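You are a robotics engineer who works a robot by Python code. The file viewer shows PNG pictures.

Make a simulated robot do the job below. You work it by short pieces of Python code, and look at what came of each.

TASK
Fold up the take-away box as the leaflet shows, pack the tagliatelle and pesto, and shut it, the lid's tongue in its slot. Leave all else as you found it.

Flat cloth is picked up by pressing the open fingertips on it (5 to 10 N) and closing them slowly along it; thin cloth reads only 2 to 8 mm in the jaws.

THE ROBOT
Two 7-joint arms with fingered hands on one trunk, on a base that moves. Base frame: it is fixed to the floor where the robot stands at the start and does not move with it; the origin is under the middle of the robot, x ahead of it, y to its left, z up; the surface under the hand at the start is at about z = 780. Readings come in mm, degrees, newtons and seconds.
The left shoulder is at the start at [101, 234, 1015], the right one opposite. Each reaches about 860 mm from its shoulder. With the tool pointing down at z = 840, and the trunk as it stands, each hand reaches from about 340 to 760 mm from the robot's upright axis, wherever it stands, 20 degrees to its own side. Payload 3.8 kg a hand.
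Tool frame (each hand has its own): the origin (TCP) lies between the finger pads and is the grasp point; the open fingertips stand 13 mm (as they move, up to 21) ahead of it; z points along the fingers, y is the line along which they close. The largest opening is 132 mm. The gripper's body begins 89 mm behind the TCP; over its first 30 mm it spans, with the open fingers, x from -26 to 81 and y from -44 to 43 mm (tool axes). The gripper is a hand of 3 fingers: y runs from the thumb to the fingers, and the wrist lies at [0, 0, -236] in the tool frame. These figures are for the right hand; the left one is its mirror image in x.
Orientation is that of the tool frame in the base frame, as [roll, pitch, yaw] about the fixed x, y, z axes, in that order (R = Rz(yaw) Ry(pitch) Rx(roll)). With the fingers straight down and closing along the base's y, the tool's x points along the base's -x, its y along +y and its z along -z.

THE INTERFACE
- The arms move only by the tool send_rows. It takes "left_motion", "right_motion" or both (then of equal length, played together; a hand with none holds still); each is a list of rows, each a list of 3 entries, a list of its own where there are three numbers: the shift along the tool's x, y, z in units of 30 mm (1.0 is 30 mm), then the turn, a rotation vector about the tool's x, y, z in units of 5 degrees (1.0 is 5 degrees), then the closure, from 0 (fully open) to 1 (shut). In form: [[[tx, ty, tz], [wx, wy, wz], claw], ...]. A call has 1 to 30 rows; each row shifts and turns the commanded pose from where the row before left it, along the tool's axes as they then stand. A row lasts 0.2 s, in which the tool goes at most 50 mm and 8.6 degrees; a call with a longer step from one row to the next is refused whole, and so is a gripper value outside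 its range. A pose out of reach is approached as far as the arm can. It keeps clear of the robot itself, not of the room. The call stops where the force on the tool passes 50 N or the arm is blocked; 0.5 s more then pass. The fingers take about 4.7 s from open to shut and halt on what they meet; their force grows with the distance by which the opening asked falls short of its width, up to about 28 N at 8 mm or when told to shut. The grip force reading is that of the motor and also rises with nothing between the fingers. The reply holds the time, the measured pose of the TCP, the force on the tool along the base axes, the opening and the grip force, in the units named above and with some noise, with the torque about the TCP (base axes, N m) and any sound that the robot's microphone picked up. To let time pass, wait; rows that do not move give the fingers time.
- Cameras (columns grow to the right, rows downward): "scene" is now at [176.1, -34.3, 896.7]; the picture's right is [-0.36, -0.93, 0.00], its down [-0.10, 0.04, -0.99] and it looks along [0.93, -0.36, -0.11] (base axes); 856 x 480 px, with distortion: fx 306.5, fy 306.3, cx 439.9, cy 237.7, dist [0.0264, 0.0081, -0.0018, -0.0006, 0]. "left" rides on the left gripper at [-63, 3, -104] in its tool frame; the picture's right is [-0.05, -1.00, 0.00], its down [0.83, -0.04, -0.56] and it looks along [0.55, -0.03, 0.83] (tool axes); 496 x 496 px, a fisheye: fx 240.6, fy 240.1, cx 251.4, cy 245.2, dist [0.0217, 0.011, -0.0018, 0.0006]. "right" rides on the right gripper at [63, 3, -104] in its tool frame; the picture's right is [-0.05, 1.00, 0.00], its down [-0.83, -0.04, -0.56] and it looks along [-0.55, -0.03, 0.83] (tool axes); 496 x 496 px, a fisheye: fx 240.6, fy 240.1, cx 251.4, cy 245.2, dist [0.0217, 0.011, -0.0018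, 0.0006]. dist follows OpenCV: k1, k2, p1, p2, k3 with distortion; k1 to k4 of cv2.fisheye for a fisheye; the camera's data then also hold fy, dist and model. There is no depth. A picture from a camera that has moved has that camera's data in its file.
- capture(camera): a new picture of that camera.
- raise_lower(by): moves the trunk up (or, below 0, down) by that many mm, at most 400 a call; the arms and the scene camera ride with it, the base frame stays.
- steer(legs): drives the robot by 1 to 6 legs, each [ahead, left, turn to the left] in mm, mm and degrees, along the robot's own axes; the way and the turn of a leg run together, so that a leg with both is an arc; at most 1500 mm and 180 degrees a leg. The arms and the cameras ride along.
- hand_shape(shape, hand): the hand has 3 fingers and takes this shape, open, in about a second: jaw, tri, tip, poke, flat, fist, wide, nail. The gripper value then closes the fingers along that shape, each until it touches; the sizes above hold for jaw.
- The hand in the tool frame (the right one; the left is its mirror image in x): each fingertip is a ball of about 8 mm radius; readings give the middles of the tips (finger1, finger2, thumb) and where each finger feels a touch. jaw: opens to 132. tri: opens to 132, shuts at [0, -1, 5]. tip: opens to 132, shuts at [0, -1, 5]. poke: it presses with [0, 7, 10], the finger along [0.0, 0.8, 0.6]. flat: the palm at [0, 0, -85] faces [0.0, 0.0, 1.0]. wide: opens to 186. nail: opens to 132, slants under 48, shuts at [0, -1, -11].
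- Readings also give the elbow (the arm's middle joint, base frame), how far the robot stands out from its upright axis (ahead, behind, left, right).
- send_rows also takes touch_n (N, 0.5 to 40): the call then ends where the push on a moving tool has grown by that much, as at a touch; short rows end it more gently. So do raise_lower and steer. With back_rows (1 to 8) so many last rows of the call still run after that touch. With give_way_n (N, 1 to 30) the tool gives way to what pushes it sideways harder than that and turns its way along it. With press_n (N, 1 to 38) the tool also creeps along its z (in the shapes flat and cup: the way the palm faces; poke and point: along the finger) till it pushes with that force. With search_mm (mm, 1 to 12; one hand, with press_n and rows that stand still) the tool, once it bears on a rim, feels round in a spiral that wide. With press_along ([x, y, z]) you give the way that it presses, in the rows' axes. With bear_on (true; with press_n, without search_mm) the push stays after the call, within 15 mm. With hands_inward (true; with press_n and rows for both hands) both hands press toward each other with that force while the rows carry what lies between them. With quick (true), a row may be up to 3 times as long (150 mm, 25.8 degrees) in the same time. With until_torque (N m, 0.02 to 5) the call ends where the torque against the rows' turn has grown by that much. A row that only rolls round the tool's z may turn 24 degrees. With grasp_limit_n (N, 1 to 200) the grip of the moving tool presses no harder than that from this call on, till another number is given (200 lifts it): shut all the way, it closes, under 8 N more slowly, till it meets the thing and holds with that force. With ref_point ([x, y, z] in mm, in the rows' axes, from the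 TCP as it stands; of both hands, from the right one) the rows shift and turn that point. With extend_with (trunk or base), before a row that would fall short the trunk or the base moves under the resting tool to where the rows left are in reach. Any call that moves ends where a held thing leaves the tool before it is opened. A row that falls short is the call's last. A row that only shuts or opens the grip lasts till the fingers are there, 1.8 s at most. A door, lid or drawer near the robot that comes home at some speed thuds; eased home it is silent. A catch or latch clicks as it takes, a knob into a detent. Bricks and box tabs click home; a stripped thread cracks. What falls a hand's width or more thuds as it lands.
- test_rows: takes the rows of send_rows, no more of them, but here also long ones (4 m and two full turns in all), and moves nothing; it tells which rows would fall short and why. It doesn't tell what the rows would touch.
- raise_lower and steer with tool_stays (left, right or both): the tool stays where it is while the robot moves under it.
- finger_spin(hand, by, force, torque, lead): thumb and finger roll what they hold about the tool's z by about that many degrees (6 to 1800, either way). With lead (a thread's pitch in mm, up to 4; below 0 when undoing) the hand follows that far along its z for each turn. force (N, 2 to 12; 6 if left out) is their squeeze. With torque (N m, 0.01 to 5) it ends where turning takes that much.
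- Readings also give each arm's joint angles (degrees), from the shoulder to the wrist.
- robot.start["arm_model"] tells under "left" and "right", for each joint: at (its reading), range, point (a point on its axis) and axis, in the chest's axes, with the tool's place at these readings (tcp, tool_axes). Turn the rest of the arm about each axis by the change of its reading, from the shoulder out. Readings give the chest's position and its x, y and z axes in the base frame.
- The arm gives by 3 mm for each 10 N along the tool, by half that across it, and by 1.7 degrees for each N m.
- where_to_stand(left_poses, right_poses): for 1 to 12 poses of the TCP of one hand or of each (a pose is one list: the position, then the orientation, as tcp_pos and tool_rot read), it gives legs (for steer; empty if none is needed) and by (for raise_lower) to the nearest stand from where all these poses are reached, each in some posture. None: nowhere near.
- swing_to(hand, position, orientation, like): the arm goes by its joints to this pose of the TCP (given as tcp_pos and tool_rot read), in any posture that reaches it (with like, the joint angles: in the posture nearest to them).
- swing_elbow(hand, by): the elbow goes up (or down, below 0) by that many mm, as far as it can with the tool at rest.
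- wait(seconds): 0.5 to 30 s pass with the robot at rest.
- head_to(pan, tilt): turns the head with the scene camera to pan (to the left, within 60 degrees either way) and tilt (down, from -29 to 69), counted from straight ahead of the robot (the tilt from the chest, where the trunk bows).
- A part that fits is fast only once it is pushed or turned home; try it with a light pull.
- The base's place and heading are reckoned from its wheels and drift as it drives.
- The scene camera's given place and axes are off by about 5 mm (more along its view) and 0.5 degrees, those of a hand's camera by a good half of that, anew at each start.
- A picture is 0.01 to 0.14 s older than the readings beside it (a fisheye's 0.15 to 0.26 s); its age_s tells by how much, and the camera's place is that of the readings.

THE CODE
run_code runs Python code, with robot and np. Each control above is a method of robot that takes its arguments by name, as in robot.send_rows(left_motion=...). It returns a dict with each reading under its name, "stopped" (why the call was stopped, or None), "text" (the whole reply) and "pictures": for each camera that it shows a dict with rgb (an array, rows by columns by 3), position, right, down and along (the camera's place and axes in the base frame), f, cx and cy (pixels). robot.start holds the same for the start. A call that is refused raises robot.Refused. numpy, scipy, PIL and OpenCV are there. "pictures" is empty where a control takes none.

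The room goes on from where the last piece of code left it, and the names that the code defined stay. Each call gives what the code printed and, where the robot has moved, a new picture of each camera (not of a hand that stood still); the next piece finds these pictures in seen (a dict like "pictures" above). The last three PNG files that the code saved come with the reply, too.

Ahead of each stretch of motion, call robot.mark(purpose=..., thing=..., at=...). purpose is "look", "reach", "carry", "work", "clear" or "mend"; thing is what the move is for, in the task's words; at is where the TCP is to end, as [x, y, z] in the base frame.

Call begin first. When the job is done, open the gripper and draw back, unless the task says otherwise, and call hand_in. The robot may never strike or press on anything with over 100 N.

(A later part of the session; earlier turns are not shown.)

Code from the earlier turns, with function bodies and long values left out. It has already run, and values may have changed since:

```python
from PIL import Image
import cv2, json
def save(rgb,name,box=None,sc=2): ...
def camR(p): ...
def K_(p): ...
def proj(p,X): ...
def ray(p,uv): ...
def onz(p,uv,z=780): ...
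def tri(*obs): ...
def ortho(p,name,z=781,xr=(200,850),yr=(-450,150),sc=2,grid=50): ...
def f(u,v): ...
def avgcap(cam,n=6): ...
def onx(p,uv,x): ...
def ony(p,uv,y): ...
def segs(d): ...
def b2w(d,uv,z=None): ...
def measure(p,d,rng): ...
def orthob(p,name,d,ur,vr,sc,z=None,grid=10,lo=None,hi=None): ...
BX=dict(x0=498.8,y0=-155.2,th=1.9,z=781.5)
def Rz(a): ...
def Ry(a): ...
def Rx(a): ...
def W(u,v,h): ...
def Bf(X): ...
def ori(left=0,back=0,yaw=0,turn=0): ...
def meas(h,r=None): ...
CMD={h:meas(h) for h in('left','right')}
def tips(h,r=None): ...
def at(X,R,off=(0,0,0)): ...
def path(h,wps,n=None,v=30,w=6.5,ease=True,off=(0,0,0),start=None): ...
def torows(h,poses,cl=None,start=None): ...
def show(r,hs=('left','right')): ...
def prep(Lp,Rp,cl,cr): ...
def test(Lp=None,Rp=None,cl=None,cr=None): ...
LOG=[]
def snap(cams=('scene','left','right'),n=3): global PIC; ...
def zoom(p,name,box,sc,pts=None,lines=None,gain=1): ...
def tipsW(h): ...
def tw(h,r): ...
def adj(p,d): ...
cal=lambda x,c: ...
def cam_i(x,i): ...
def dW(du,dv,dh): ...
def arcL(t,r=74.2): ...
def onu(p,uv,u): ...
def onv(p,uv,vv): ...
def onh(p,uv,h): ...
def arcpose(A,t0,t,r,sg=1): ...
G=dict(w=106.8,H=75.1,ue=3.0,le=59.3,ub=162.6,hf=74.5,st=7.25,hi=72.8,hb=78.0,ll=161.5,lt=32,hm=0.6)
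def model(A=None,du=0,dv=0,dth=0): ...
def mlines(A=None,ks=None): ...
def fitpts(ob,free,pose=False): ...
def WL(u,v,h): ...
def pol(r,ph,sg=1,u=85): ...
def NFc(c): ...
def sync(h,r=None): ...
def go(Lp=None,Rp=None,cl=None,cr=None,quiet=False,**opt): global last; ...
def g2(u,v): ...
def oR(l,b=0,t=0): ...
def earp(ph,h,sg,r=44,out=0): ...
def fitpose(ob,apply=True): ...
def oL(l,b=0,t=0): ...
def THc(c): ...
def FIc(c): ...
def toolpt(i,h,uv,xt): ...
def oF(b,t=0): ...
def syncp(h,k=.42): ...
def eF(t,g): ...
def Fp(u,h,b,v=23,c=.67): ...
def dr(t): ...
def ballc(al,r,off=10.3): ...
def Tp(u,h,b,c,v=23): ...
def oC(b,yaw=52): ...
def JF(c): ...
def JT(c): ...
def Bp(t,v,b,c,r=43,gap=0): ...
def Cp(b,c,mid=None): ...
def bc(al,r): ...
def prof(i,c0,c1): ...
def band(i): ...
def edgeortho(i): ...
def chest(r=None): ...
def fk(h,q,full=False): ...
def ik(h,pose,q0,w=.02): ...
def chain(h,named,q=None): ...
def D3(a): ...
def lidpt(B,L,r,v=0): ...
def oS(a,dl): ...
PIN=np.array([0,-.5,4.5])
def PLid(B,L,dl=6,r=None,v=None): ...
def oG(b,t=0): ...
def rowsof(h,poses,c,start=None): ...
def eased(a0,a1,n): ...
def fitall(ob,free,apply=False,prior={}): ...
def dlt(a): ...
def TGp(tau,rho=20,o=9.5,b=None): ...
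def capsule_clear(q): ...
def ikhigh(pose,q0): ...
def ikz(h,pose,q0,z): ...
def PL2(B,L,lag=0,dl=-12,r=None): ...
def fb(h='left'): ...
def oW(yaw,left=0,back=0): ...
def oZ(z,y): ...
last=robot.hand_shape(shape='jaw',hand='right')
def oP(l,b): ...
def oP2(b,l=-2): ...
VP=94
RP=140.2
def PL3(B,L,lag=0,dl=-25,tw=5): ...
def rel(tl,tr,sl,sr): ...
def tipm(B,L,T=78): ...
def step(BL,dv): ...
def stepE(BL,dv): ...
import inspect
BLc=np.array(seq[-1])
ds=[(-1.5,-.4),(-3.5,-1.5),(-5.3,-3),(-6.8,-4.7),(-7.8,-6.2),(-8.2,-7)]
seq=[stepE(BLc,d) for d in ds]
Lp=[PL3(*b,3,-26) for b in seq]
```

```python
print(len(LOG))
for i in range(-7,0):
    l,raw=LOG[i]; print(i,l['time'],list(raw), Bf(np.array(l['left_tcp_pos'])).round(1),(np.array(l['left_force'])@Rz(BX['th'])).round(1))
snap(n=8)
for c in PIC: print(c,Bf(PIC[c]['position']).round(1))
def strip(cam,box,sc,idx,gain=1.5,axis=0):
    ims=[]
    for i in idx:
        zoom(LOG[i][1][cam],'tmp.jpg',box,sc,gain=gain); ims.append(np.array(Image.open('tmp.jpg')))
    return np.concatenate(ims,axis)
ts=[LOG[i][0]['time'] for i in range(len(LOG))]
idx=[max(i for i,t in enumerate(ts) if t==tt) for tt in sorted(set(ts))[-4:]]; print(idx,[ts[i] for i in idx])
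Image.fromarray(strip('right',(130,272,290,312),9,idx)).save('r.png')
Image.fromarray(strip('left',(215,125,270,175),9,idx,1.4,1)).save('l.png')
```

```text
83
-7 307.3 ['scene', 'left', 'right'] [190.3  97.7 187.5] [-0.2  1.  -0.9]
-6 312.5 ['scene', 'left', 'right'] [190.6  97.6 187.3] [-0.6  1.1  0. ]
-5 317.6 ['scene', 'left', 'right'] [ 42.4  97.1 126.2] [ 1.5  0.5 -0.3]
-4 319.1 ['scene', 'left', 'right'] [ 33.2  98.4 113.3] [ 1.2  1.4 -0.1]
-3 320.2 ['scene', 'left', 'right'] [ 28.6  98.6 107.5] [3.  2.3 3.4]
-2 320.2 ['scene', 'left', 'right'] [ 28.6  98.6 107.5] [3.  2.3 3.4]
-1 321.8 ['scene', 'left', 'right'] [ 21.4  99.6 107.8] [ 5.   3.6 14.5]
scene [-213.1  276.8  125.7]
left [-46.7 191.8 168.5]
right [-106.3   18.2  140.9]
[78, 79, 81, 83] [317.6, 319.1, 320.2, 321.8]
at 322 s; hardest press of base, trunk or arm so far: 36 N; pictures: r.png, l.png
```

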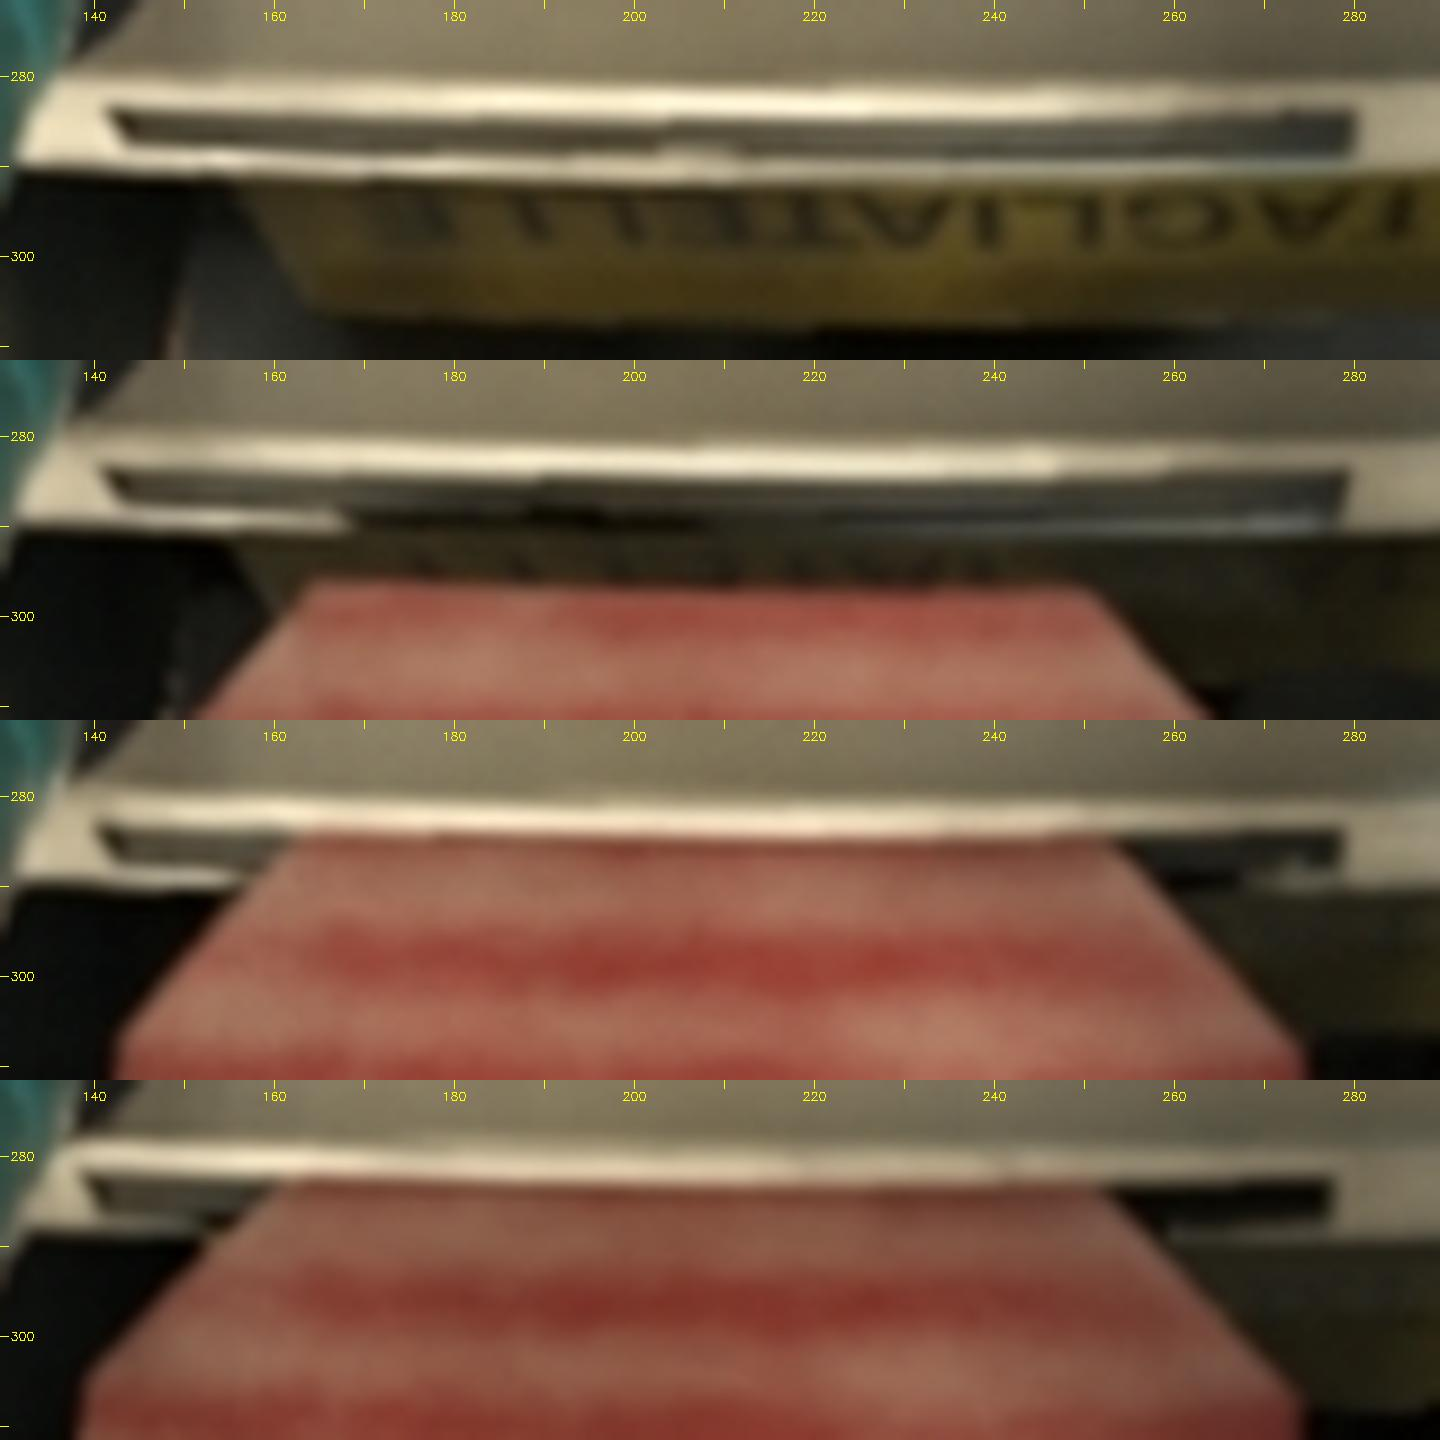

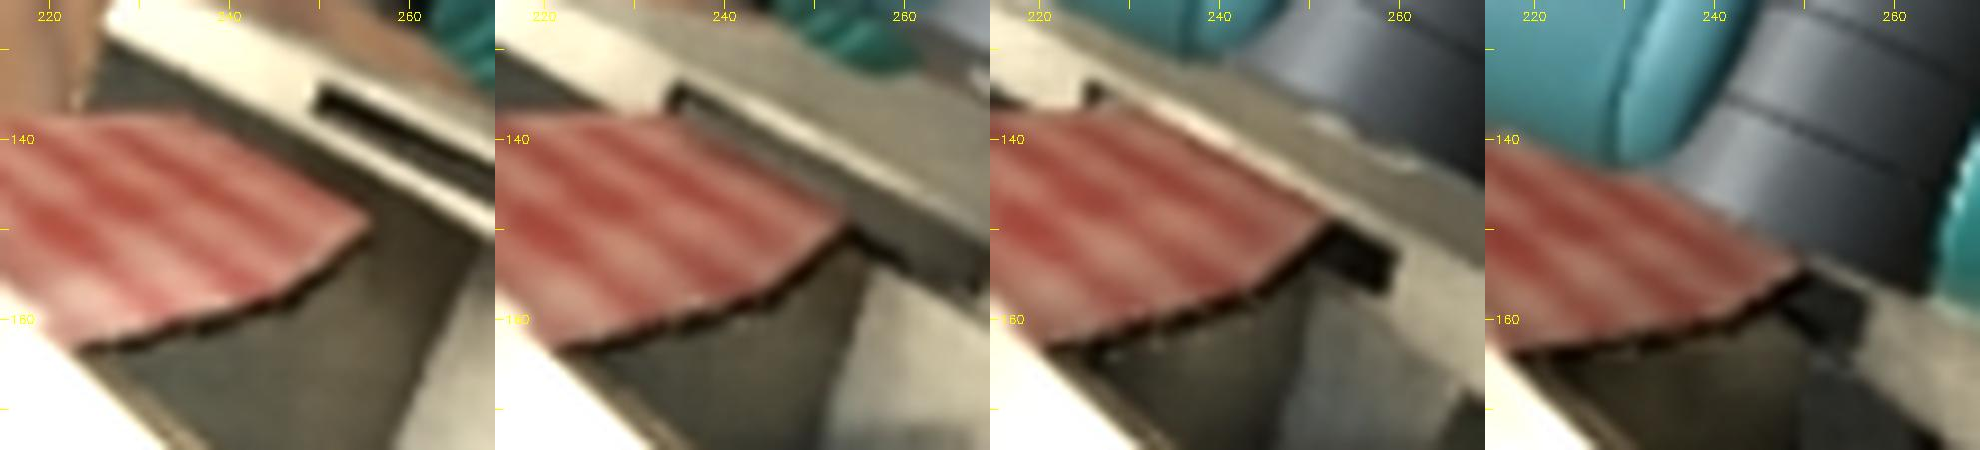

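```python
ds=[(-7.5,-5.2),(-5.3,-2.2),(-2.3,-.1),(.3,1.3),(1.6,2.4),(2.0,3.0),(2.0,3.0)]
seq=[stepE(BLc,d) for d in ds]
Lp=[PL3(*b,3,-26) for b in seq]
robot.mark(purpose='mend',thing="the lid's tongue, off the slot's lip",at=Lp[-1][0].round(0).tolist())
r=go(Lp,None)
print(fb('left'),fb('right'))
snap(n=6)
idx=[79,81,len(LOG)-1]
Image.fromarray(strip('right',(130,272,290,312),9,idx)).save('r.png')
Image.fromarray(strip('left',(215,125,270,175),11,idx,1.4,1)).save('l.png')
```

```text
t 323.4 stopped: None
  > left_touch: [[-9.0, 3.1, 10.5], [14.0, 3.2, 10.4], [-0.3, -5.5, -0.7]]
  > right_touch: [-, [-17.9, 60.9, 7.2], -]
  > left joints allow a turn about the tool's z of: [90.0, -320.0]
  > hardest press of base, trunk or arm so far: 36 N
  left tcp [ 31.7  98.2 107.3] err [ 2.5 -1.1  5. ] [-0.2  0.4  0.4] F [-0.4, 1.9, 0.4] M [-0.19, -0.2, 0.03] open 0.0 gf 20.1
     tips [[21.3, 91.3, 113.0], [45.0, 92.4, 109.5], [30.2, 97.5, 97.5]] q [96.6, 60.8, -60.5, 135.2, -139.8, 47.0, -116.5]
  right tcp [-19.9  24.   60.2] err [-1.3 -0.1  2.9] [-0.1  0.5 -0.1] F [-0.3, -0.8, 0.7] M [0.01, 0.02, 0.04] open 105.3 gf 0.1
     tips [[-33.5, 84.3, 51.0], [-11.2, 86.1, 59.2], [-14.8, -37.6, 56.0]] q [99.9, 75.8, -51.9, 129.1, 86.6, -85.7, -47.0]
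(array([0.6, 1.8, 0.4]), array([-0.27, -0.08,  0.03])) (array([-0.7, -0.5,  0.7]), array([0.02, 0.01, 0.04]))
at 323 s; hardest press of base, trunk or arm so far: 36 N; pictures: scene, left, r.png, l.png
```

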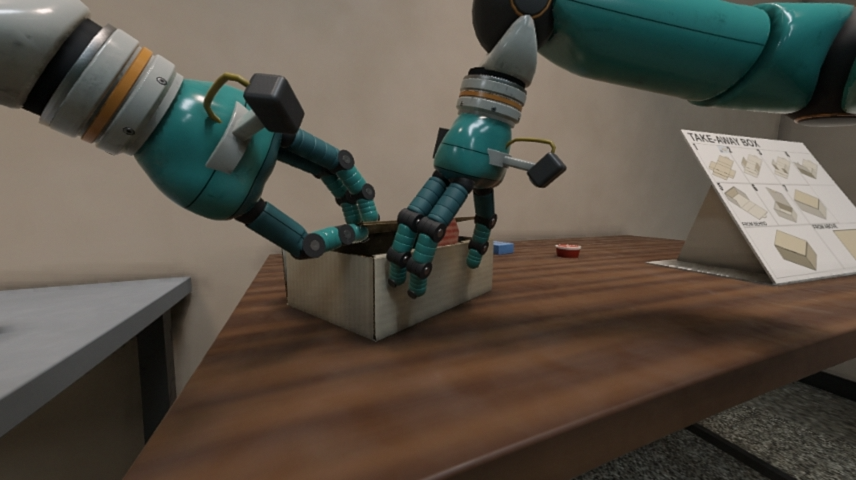

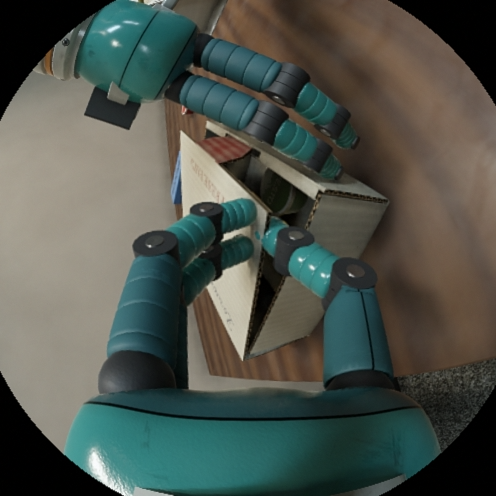

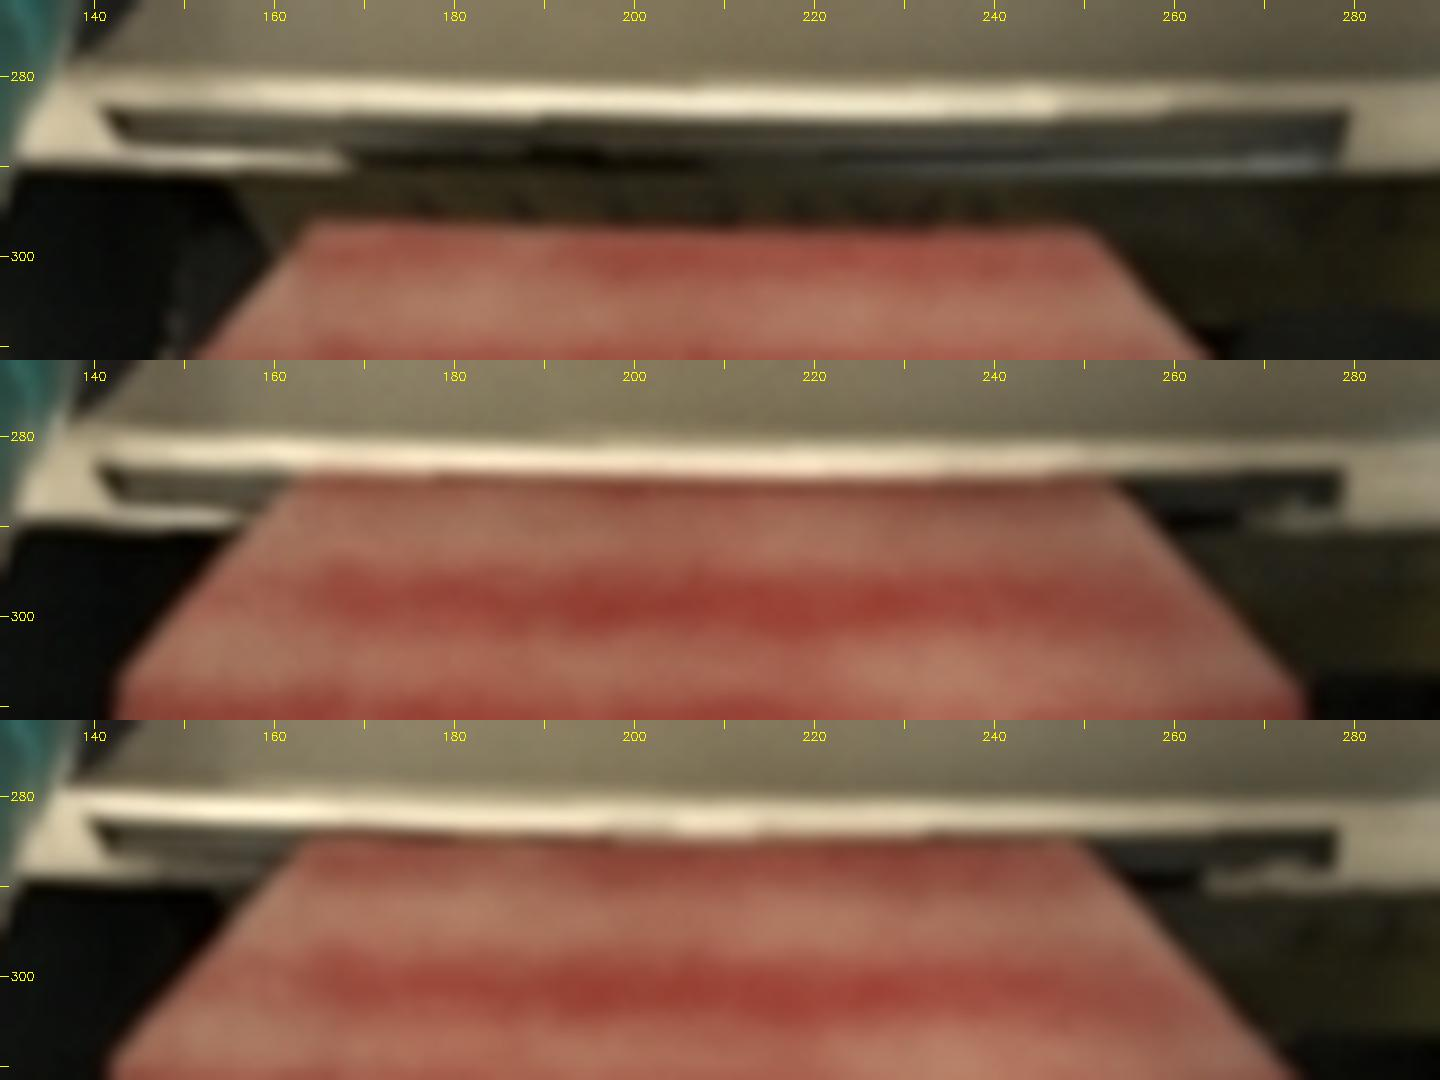

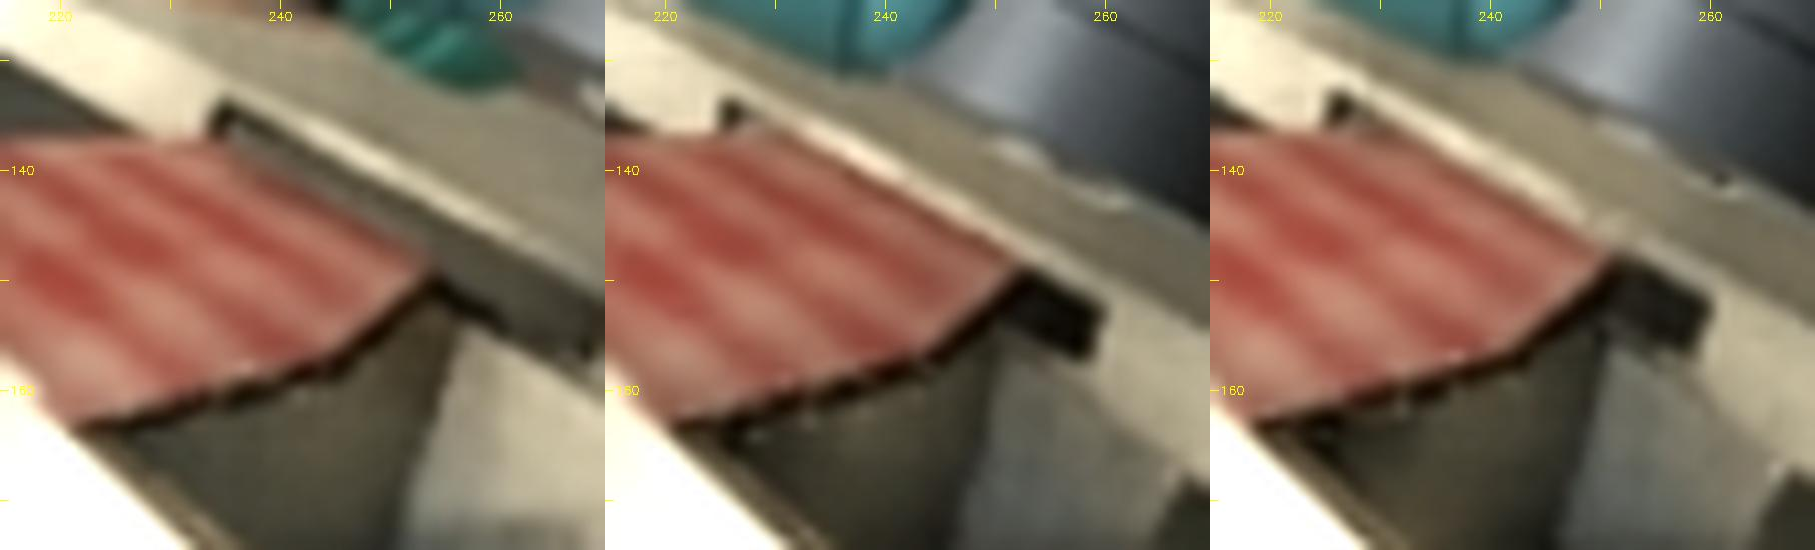

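```python
ds=[(3.2,2.8),(4.1,2.0),(4.2,1.0)]
seq=[stepE(BLc,d) for d in ds]
Lp=[PL3(*b,3,-26) for b in seq]
robot.mark(purpose='work',thing="the lid's tongue into its slot",at=Lp[-1][0].round(0).tolist())
r=go(Lp,None)
print(fb('left'),fb('right'),r['left_fingertips'])
snap(n=6)
idx=[81,len(LOG)-2,len(LOG)-1]
Image.fromarray(strip('right',(130,272,290,312),9,idx)).save('r.png')
Image.fromarray(strip('left',(215,125,270,175),11,idx,1.4,1)).save('l.png')
```

```text
t 324.6 stopped: None
  > left_touch: [[-10.3, 2.7, 8.8], [14.1, 3.7, 10.3], [0.2, -4.8, 0.9]]
  > right_touch: [-, [-17.9, 60.2, 7.8], -]
  > left joints allow a turn about the tool's z of: [90.0, -320.0]
  > hardest press of base, trunk or arm so far: 36 N
  left tcp [ 32.6  98.4 105. ] err [ 1.2 -0.9  4.5] [-0.6  0.6  0.3] F [0.3, 2.7, 0.7] M [-0.17, -0.22, 0.09] open 0.0 gf 20.4
     tips [[22.2, 91.5, 110.7], [45.2, 92.8, 107.2], [31.2, 97.6, 95.2]] q [98.0, 61.5, -61.8, 135.1, -140.4, 46.0, -115.8]
  right tcp [-20.2  24.   60.3] err [-1.5 -0.1  3. ] [-0.1  0.5 -0.1] F [1.0, -0.4, 0.6] M [0.02, 0.01, 0.06] open 106.2 gf 0.1
     tips [[-33.7, 84.3, 51.1], [-11.1, 86.2, 58.0], [-15.0, -37.5, 56.1]] q [100.5, 76.0, -51.5, 129.1, 87.2, -86.2, -47.0]
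(array([1.6, 2.2, 0.7]), array([-0.26, -0.1 ,  0.09])) (array([ 0.7, -0.9,  0.6]), array([ 0.02, -0.  ,  0.06])) [[-11.8, 5.9, 3.7], [11.5, 6.9, 3.9], [0.4, -8.6, 5.0]]
at 325 s; hardest press of base, trunk or arm so far: 36 N; pictures: scene, r.png, l.png
```

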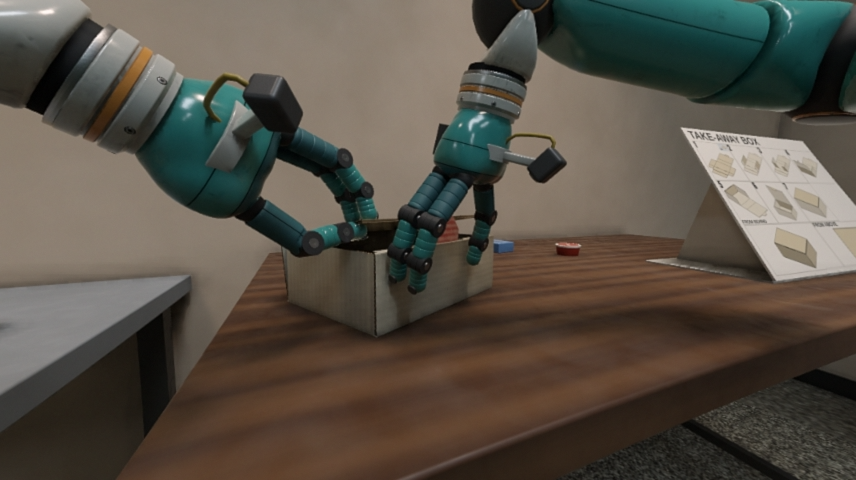

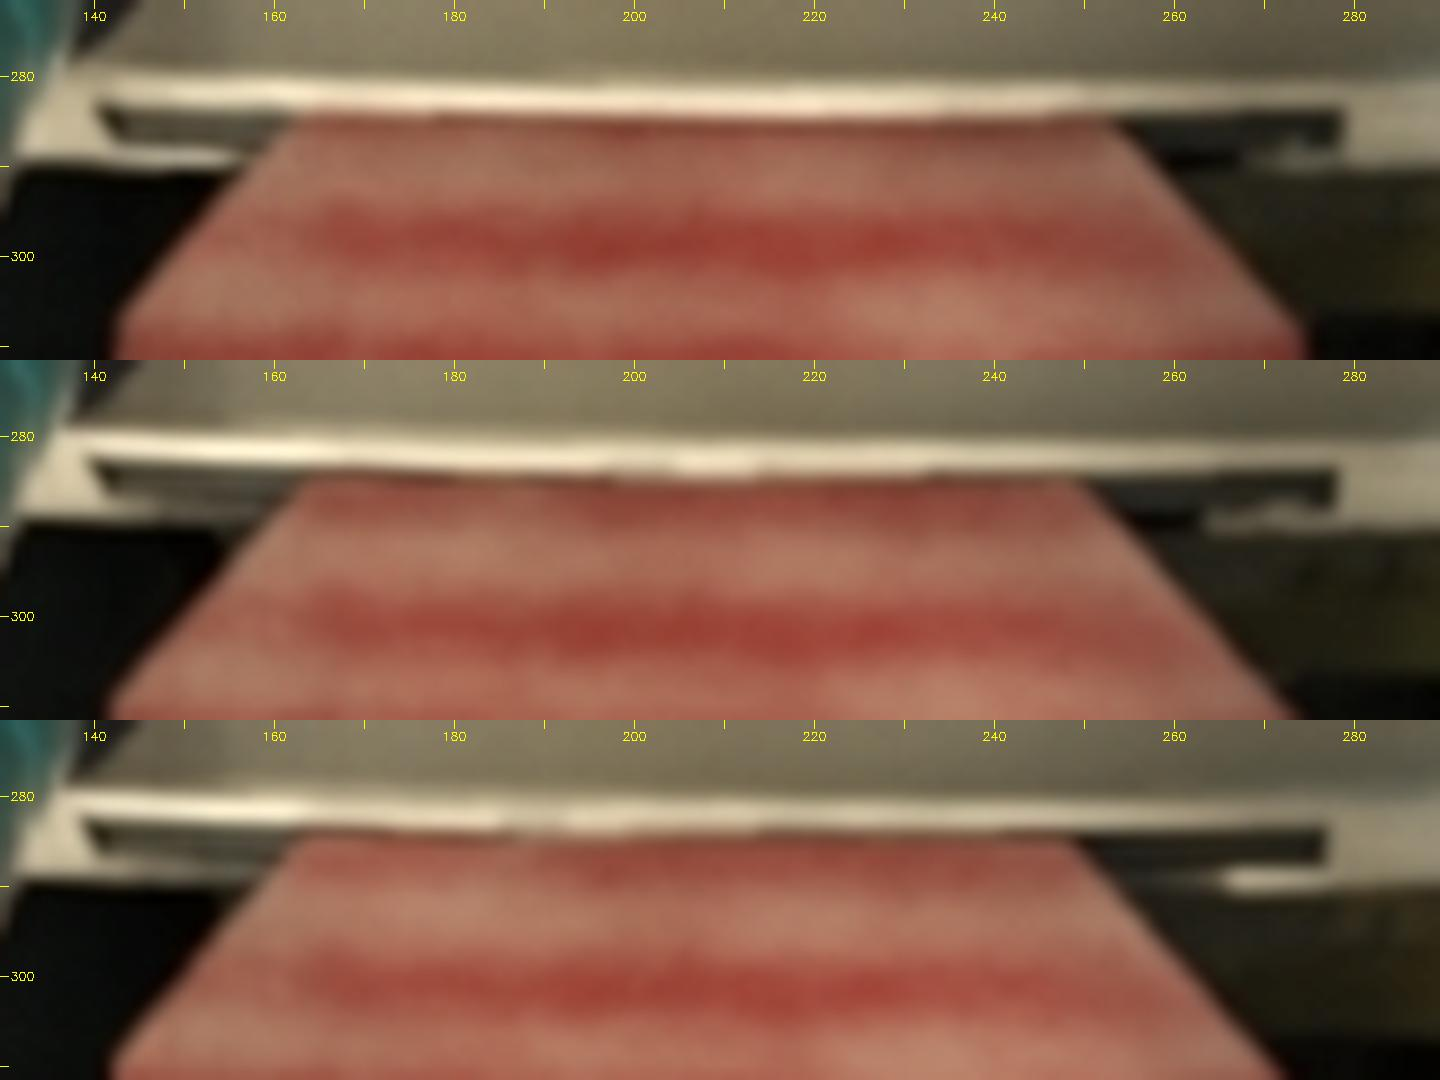

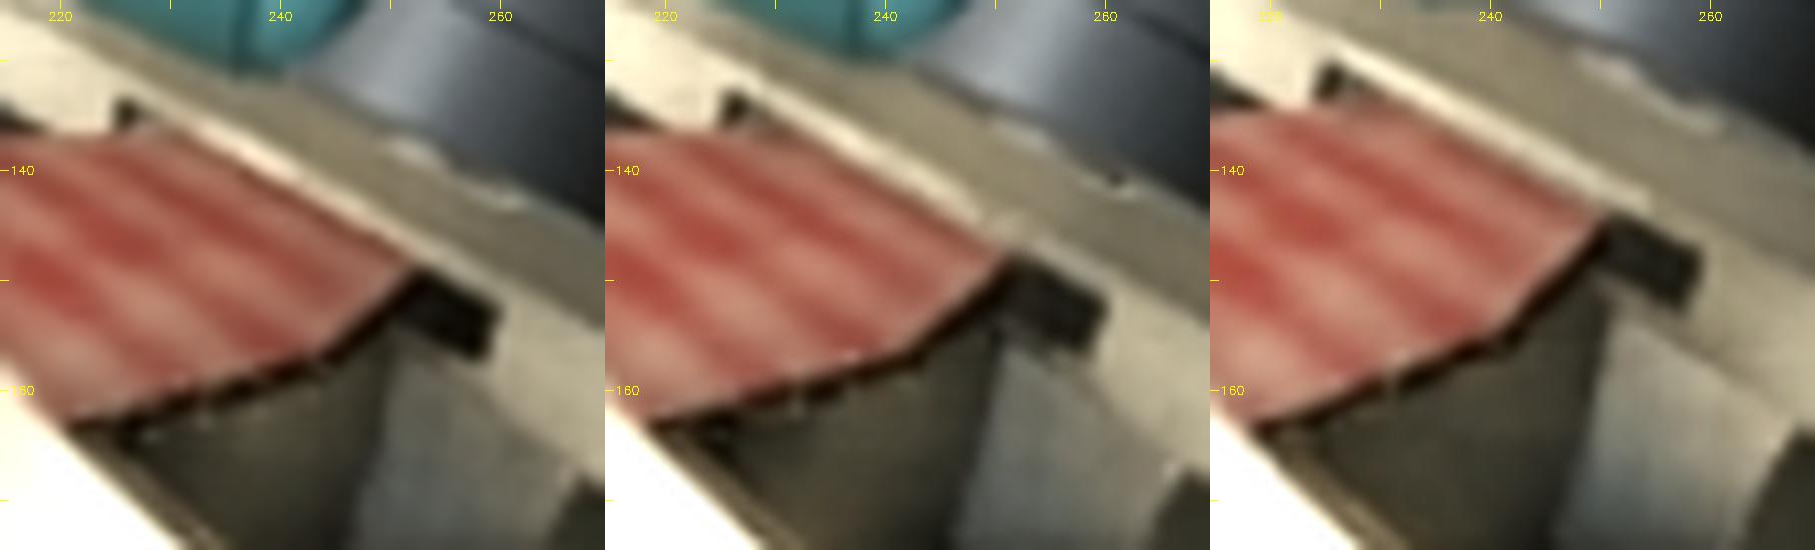

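```python
idx=[79,81,83,len(LOG)-2,len(LOG)-1]
print([LOG[i][0]['time'] for i in idx])
for i in idx:
    l=LOG[i][0]; print(l['time'],l['chest position'],l['chest axes'][0],l['left_fingertips'],[Bf(LOG[i][1][c]['position']).round(1).tolist() for c in ('left','right','scene')])
a=strip('scene',(432,210,472,255),9,idx,1.5,1)
b=strip('left',(192,125,264,172),5,idx,1.3,1)
Image.fromarray(np.concatenate([a,b],0)).save('s.png')
Image.fromarray(strip('right',(240,272,290,352),7,idx,1.5,1)).save('r.png')
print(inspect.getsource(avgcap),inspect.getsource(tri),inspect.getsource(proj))
```

```text
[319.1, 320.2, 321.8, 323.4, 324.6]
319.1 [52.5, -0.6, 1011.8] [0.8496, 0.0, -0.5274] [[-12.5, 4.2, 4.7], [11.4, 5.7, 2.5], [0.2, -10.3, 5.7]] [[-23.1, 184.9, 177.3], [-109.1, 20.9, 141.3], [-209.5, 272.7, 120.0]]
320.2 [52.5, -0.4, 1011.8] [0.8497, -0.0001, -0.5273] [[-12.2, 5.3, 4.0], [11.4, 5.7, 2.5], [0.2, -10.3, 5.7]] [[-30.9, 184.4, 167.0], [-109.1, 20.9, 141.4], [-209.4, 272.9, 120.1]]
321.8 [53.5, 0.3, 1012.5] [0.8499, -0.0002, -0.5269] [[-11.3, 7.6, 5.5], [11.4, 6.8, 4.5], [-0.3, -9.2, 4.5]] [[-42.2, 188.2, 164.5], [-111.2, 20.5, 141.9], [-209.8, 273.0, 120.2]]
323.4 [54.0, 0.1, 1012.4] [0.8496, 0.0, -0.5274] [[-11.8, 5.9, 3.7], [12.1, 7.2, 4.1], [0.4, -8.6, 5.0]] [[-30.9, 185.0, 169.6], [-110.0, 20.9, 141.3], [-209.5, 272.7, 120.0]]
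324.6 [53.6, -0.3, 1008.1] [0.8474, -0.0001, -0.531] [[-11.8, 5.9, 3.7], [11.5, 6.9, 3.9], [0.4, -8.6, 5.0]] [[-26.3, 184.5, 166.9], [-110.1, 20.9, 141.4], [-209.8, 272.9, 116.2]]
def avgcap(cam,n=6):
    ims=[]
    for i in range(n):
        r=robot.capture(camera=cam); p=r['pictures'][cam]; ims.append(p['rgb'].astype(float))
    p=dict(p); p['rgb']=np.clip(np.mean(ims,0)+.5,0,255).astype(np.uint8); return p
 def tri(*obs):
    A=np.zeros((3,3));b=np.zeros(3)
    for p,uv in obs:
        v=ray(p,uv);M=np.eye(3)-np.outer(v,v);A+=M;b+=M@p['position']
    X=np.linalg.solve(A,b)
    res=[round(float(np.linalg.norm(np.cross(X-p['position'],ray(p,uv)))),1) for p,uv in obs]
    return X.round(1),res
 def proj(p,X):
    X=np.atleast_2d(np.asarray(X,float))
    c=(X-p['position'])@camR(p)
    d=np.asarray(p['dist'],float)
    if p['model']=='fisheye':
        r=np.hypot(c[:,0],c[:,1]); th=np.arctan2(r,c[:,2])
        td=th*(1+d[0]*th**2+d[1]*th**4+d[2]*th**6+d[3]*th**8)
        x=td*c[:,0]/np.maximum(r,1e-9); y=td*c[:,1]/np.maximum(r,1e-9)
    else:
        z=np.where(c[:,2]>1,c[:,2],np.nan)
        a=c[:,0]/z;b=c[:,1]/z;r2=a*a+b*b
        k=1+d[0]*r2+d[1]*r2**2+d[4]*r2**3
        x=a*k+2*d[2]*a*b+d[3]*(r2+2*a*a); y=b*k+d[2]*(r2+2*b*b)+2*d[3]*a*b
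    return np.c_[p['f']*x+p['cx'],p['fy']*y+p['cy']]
at 325 s; hardest press of base, trunk or arm so far: 36 N; pictures: s.png, r.png
```

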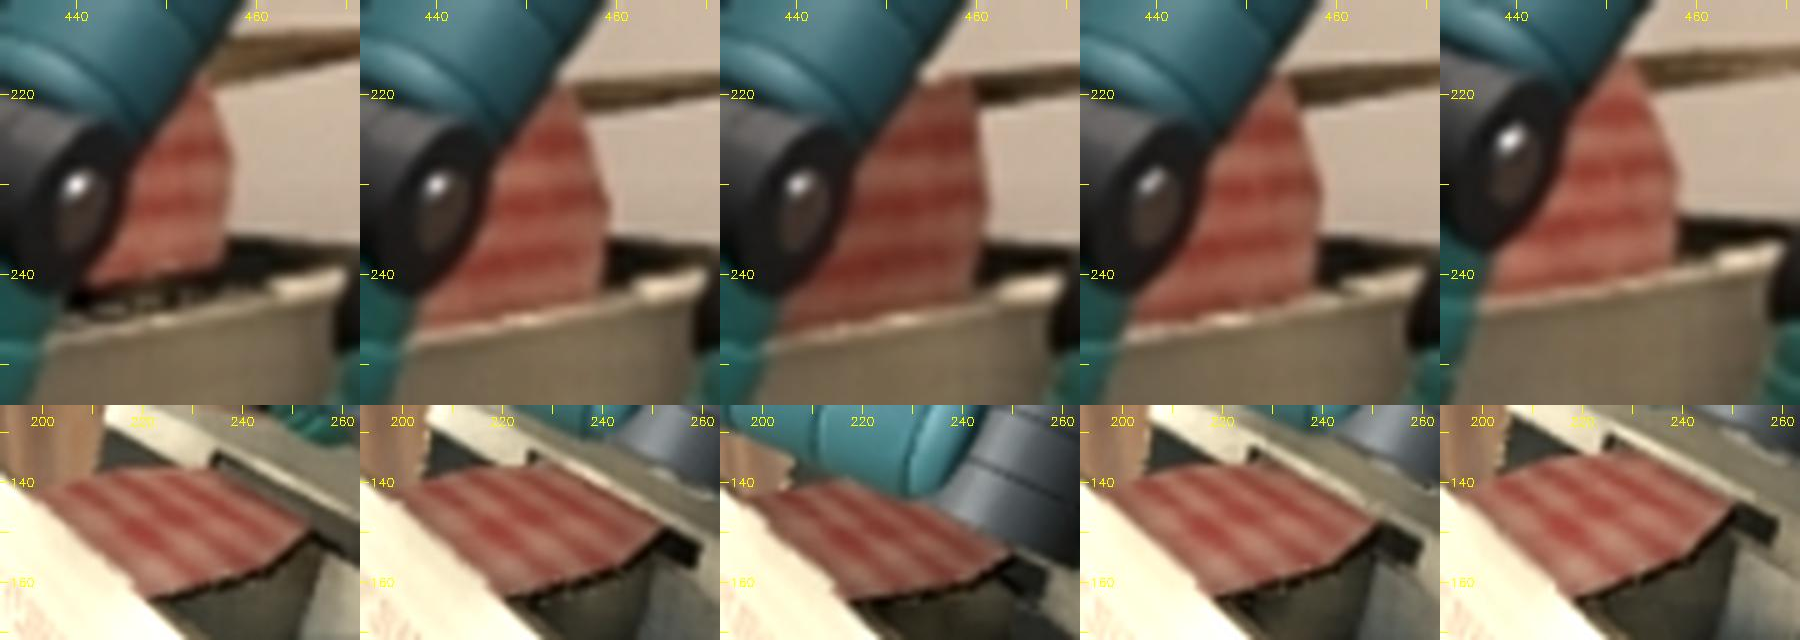

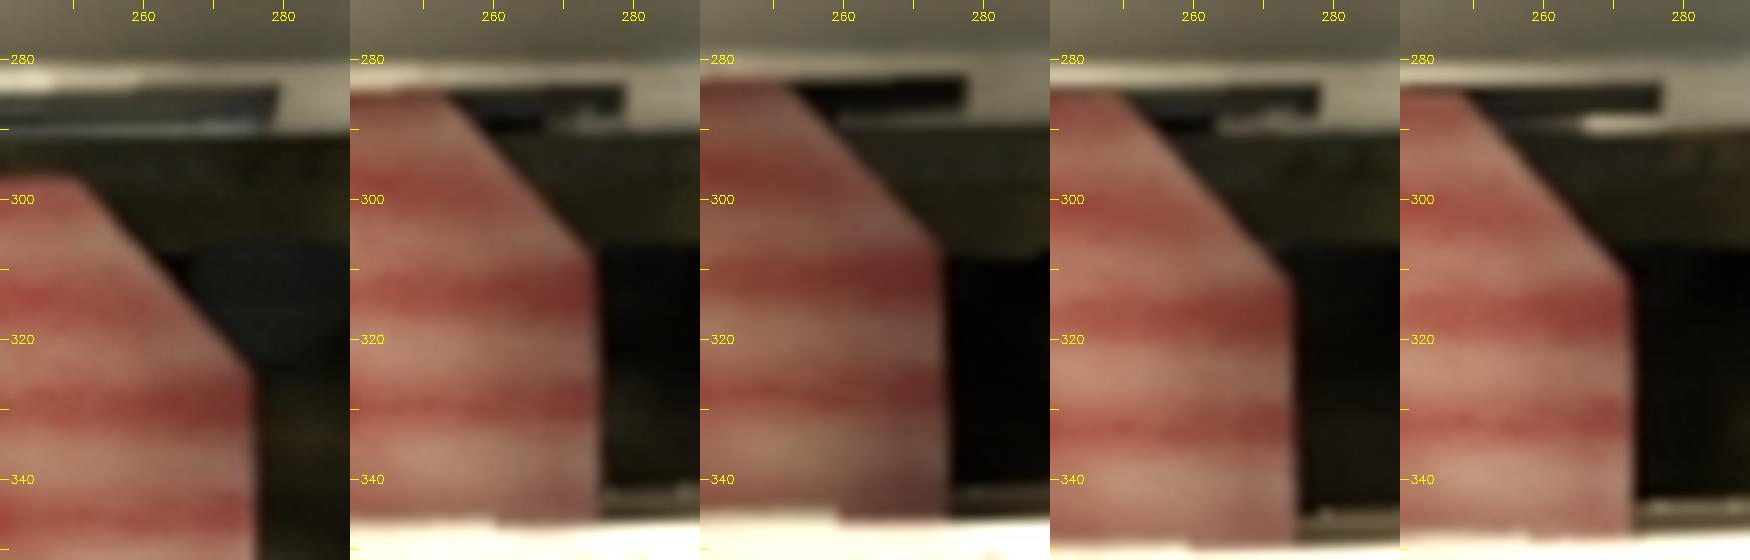

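```python
ims=[]
for i,(l,raw) in enumerate(LOG):
    for c in ('left','right'):
        if c in raw:
            im=cv2.resize(raw[c]['rgb'],(150,150),interpolation=cv2.INTER_AREA).copy(); cv2.putText(im,f"{i}{c[0]} {l['time'] if l else 0}",(2,12),0,.42,(255,255,0),1); ims.append(im)
print(len(ims))
while len(ims)%13: ims.append(np.zeros_like(ims[0]))
M=np.concatenate([np.concatenate(ims[k:k+13],1) for k in range(0,len(ims),13)],0)
Image.fromarray(M[:1050]).save('a.png'); Image.fromarray(M[1050:]).save('b.png')
```

```text
171
at 325 s; hardest press of base, trunk or arm so far: 36 N; pictures: a.png, b.png
```

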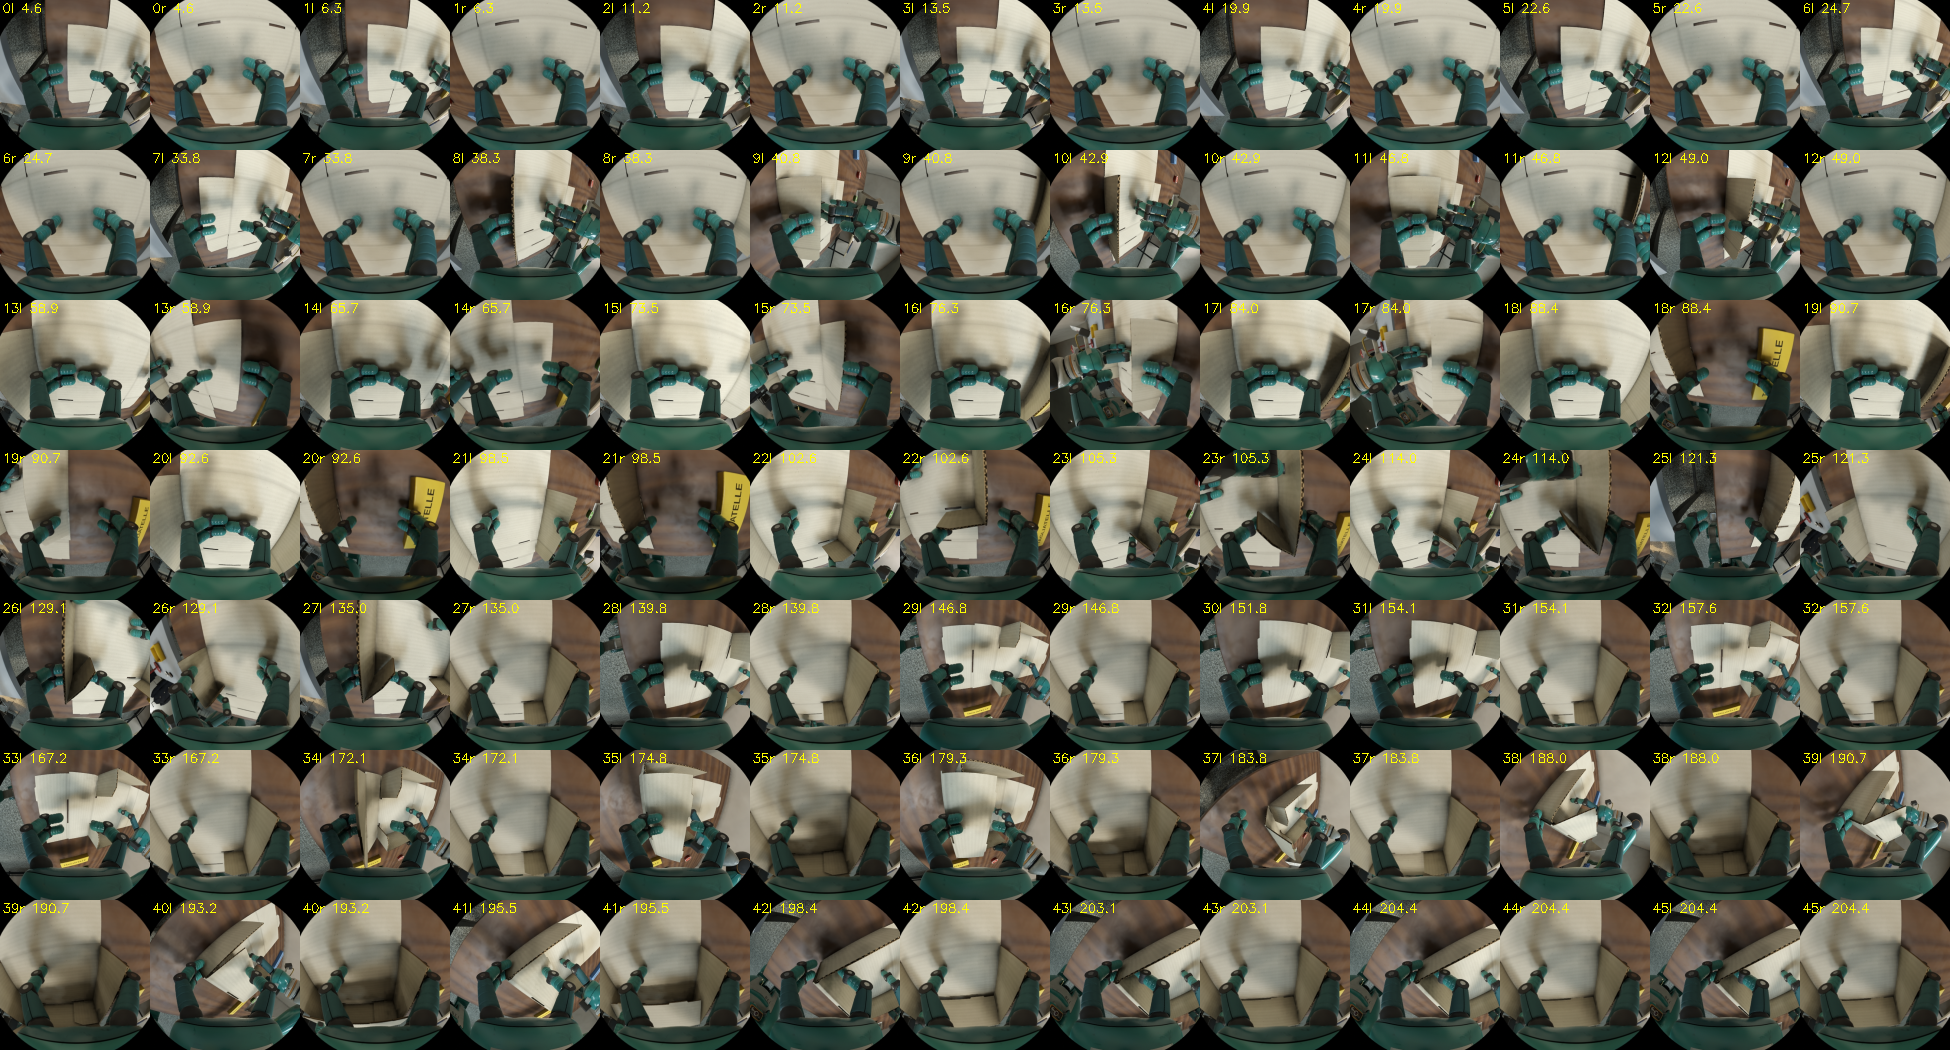

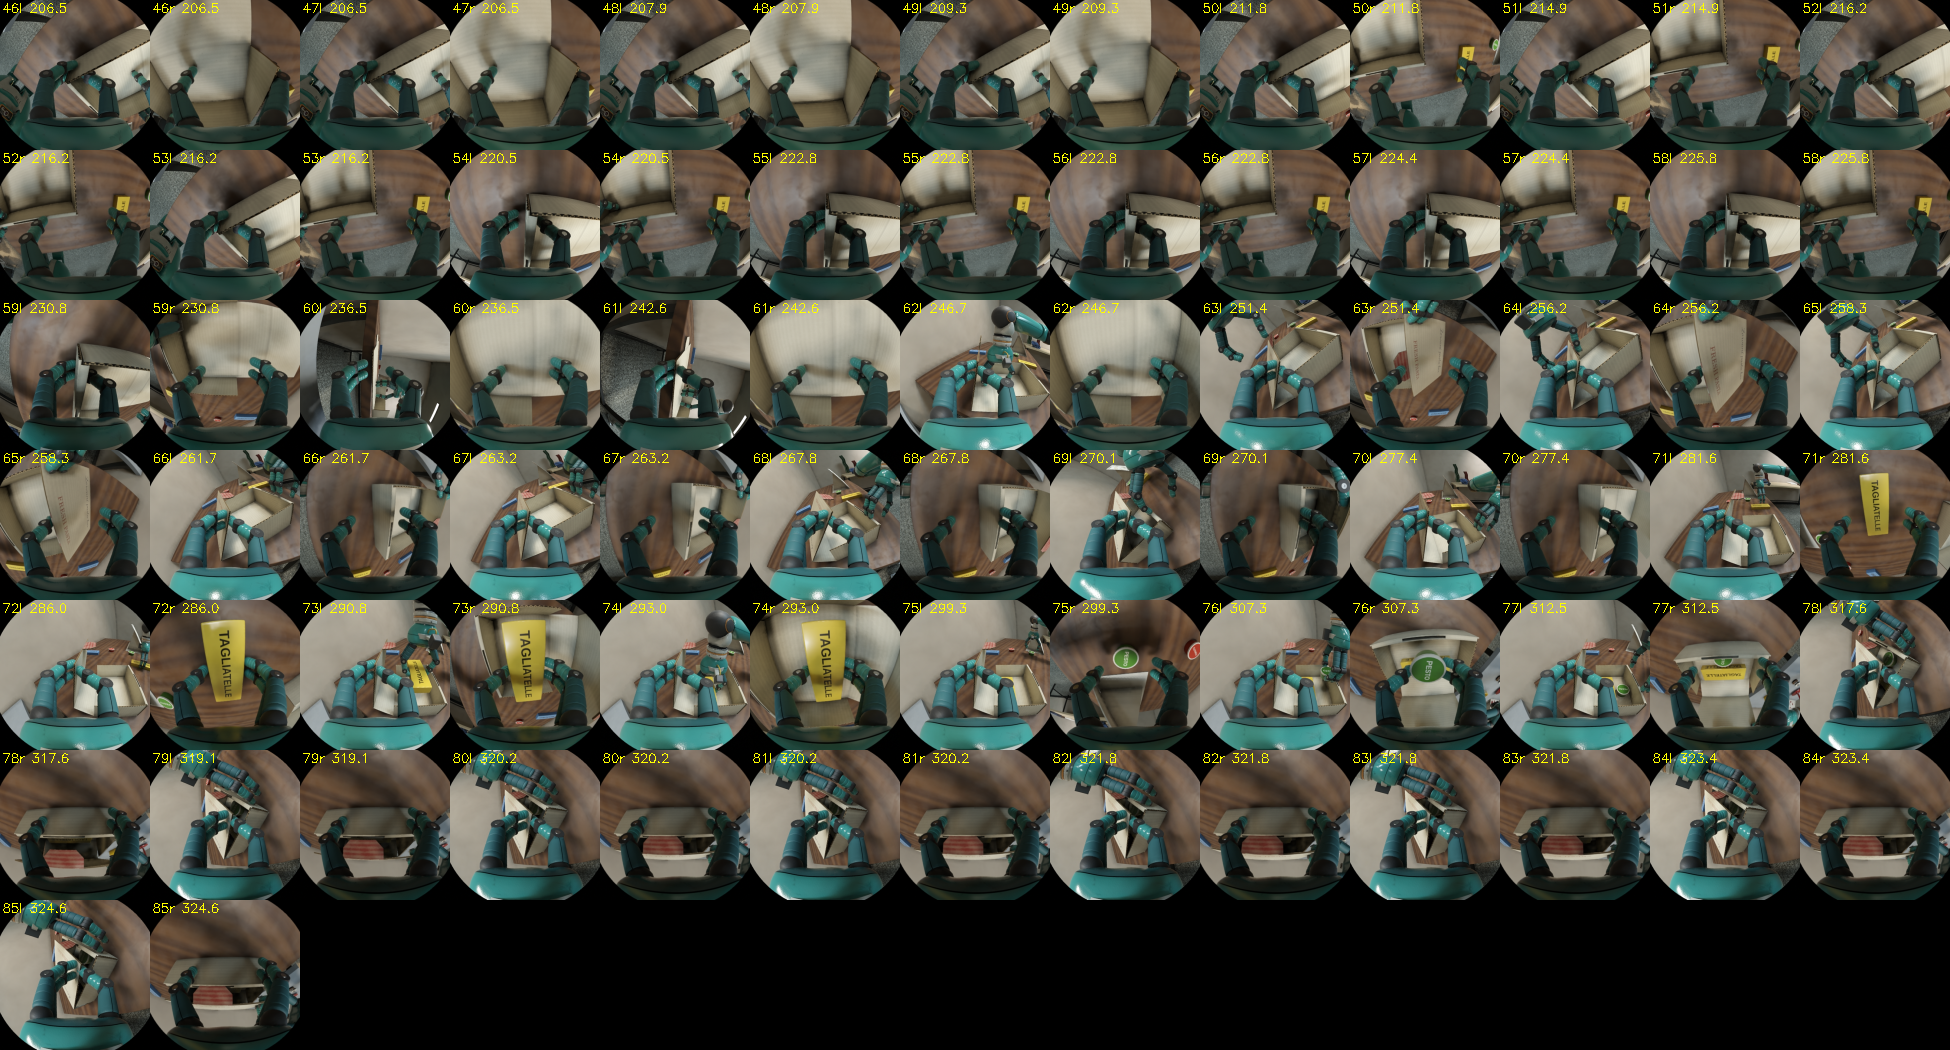

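```python
zoom(LOG[76][1]['right'],'a.png',(140,95,320,165),9,gain=1.3)
def z(i,c,box,sc,g=1):
    zoom(LOG[i][1][c],'tmp.jpg',box,sc,gain=g); return np.array(Image.open('tmp.jpg'))
Image.fromarray(np.concatenate([z(33,'left',(170,110,290,270),6),z(56,'left',(210,270,330,430),6,1.5)],1)).save('b.png')
Image.fromarray(np.concatenate([z(44,'left',(170,270,340,420),5,1.3),z(39,'right',(130,280,380,430),5,2.0)],1)).save('c.png')
```

```text
at 325 s; hardest press of base, trunk or arm so far: 36 N; pictures: a.png, b.png
```

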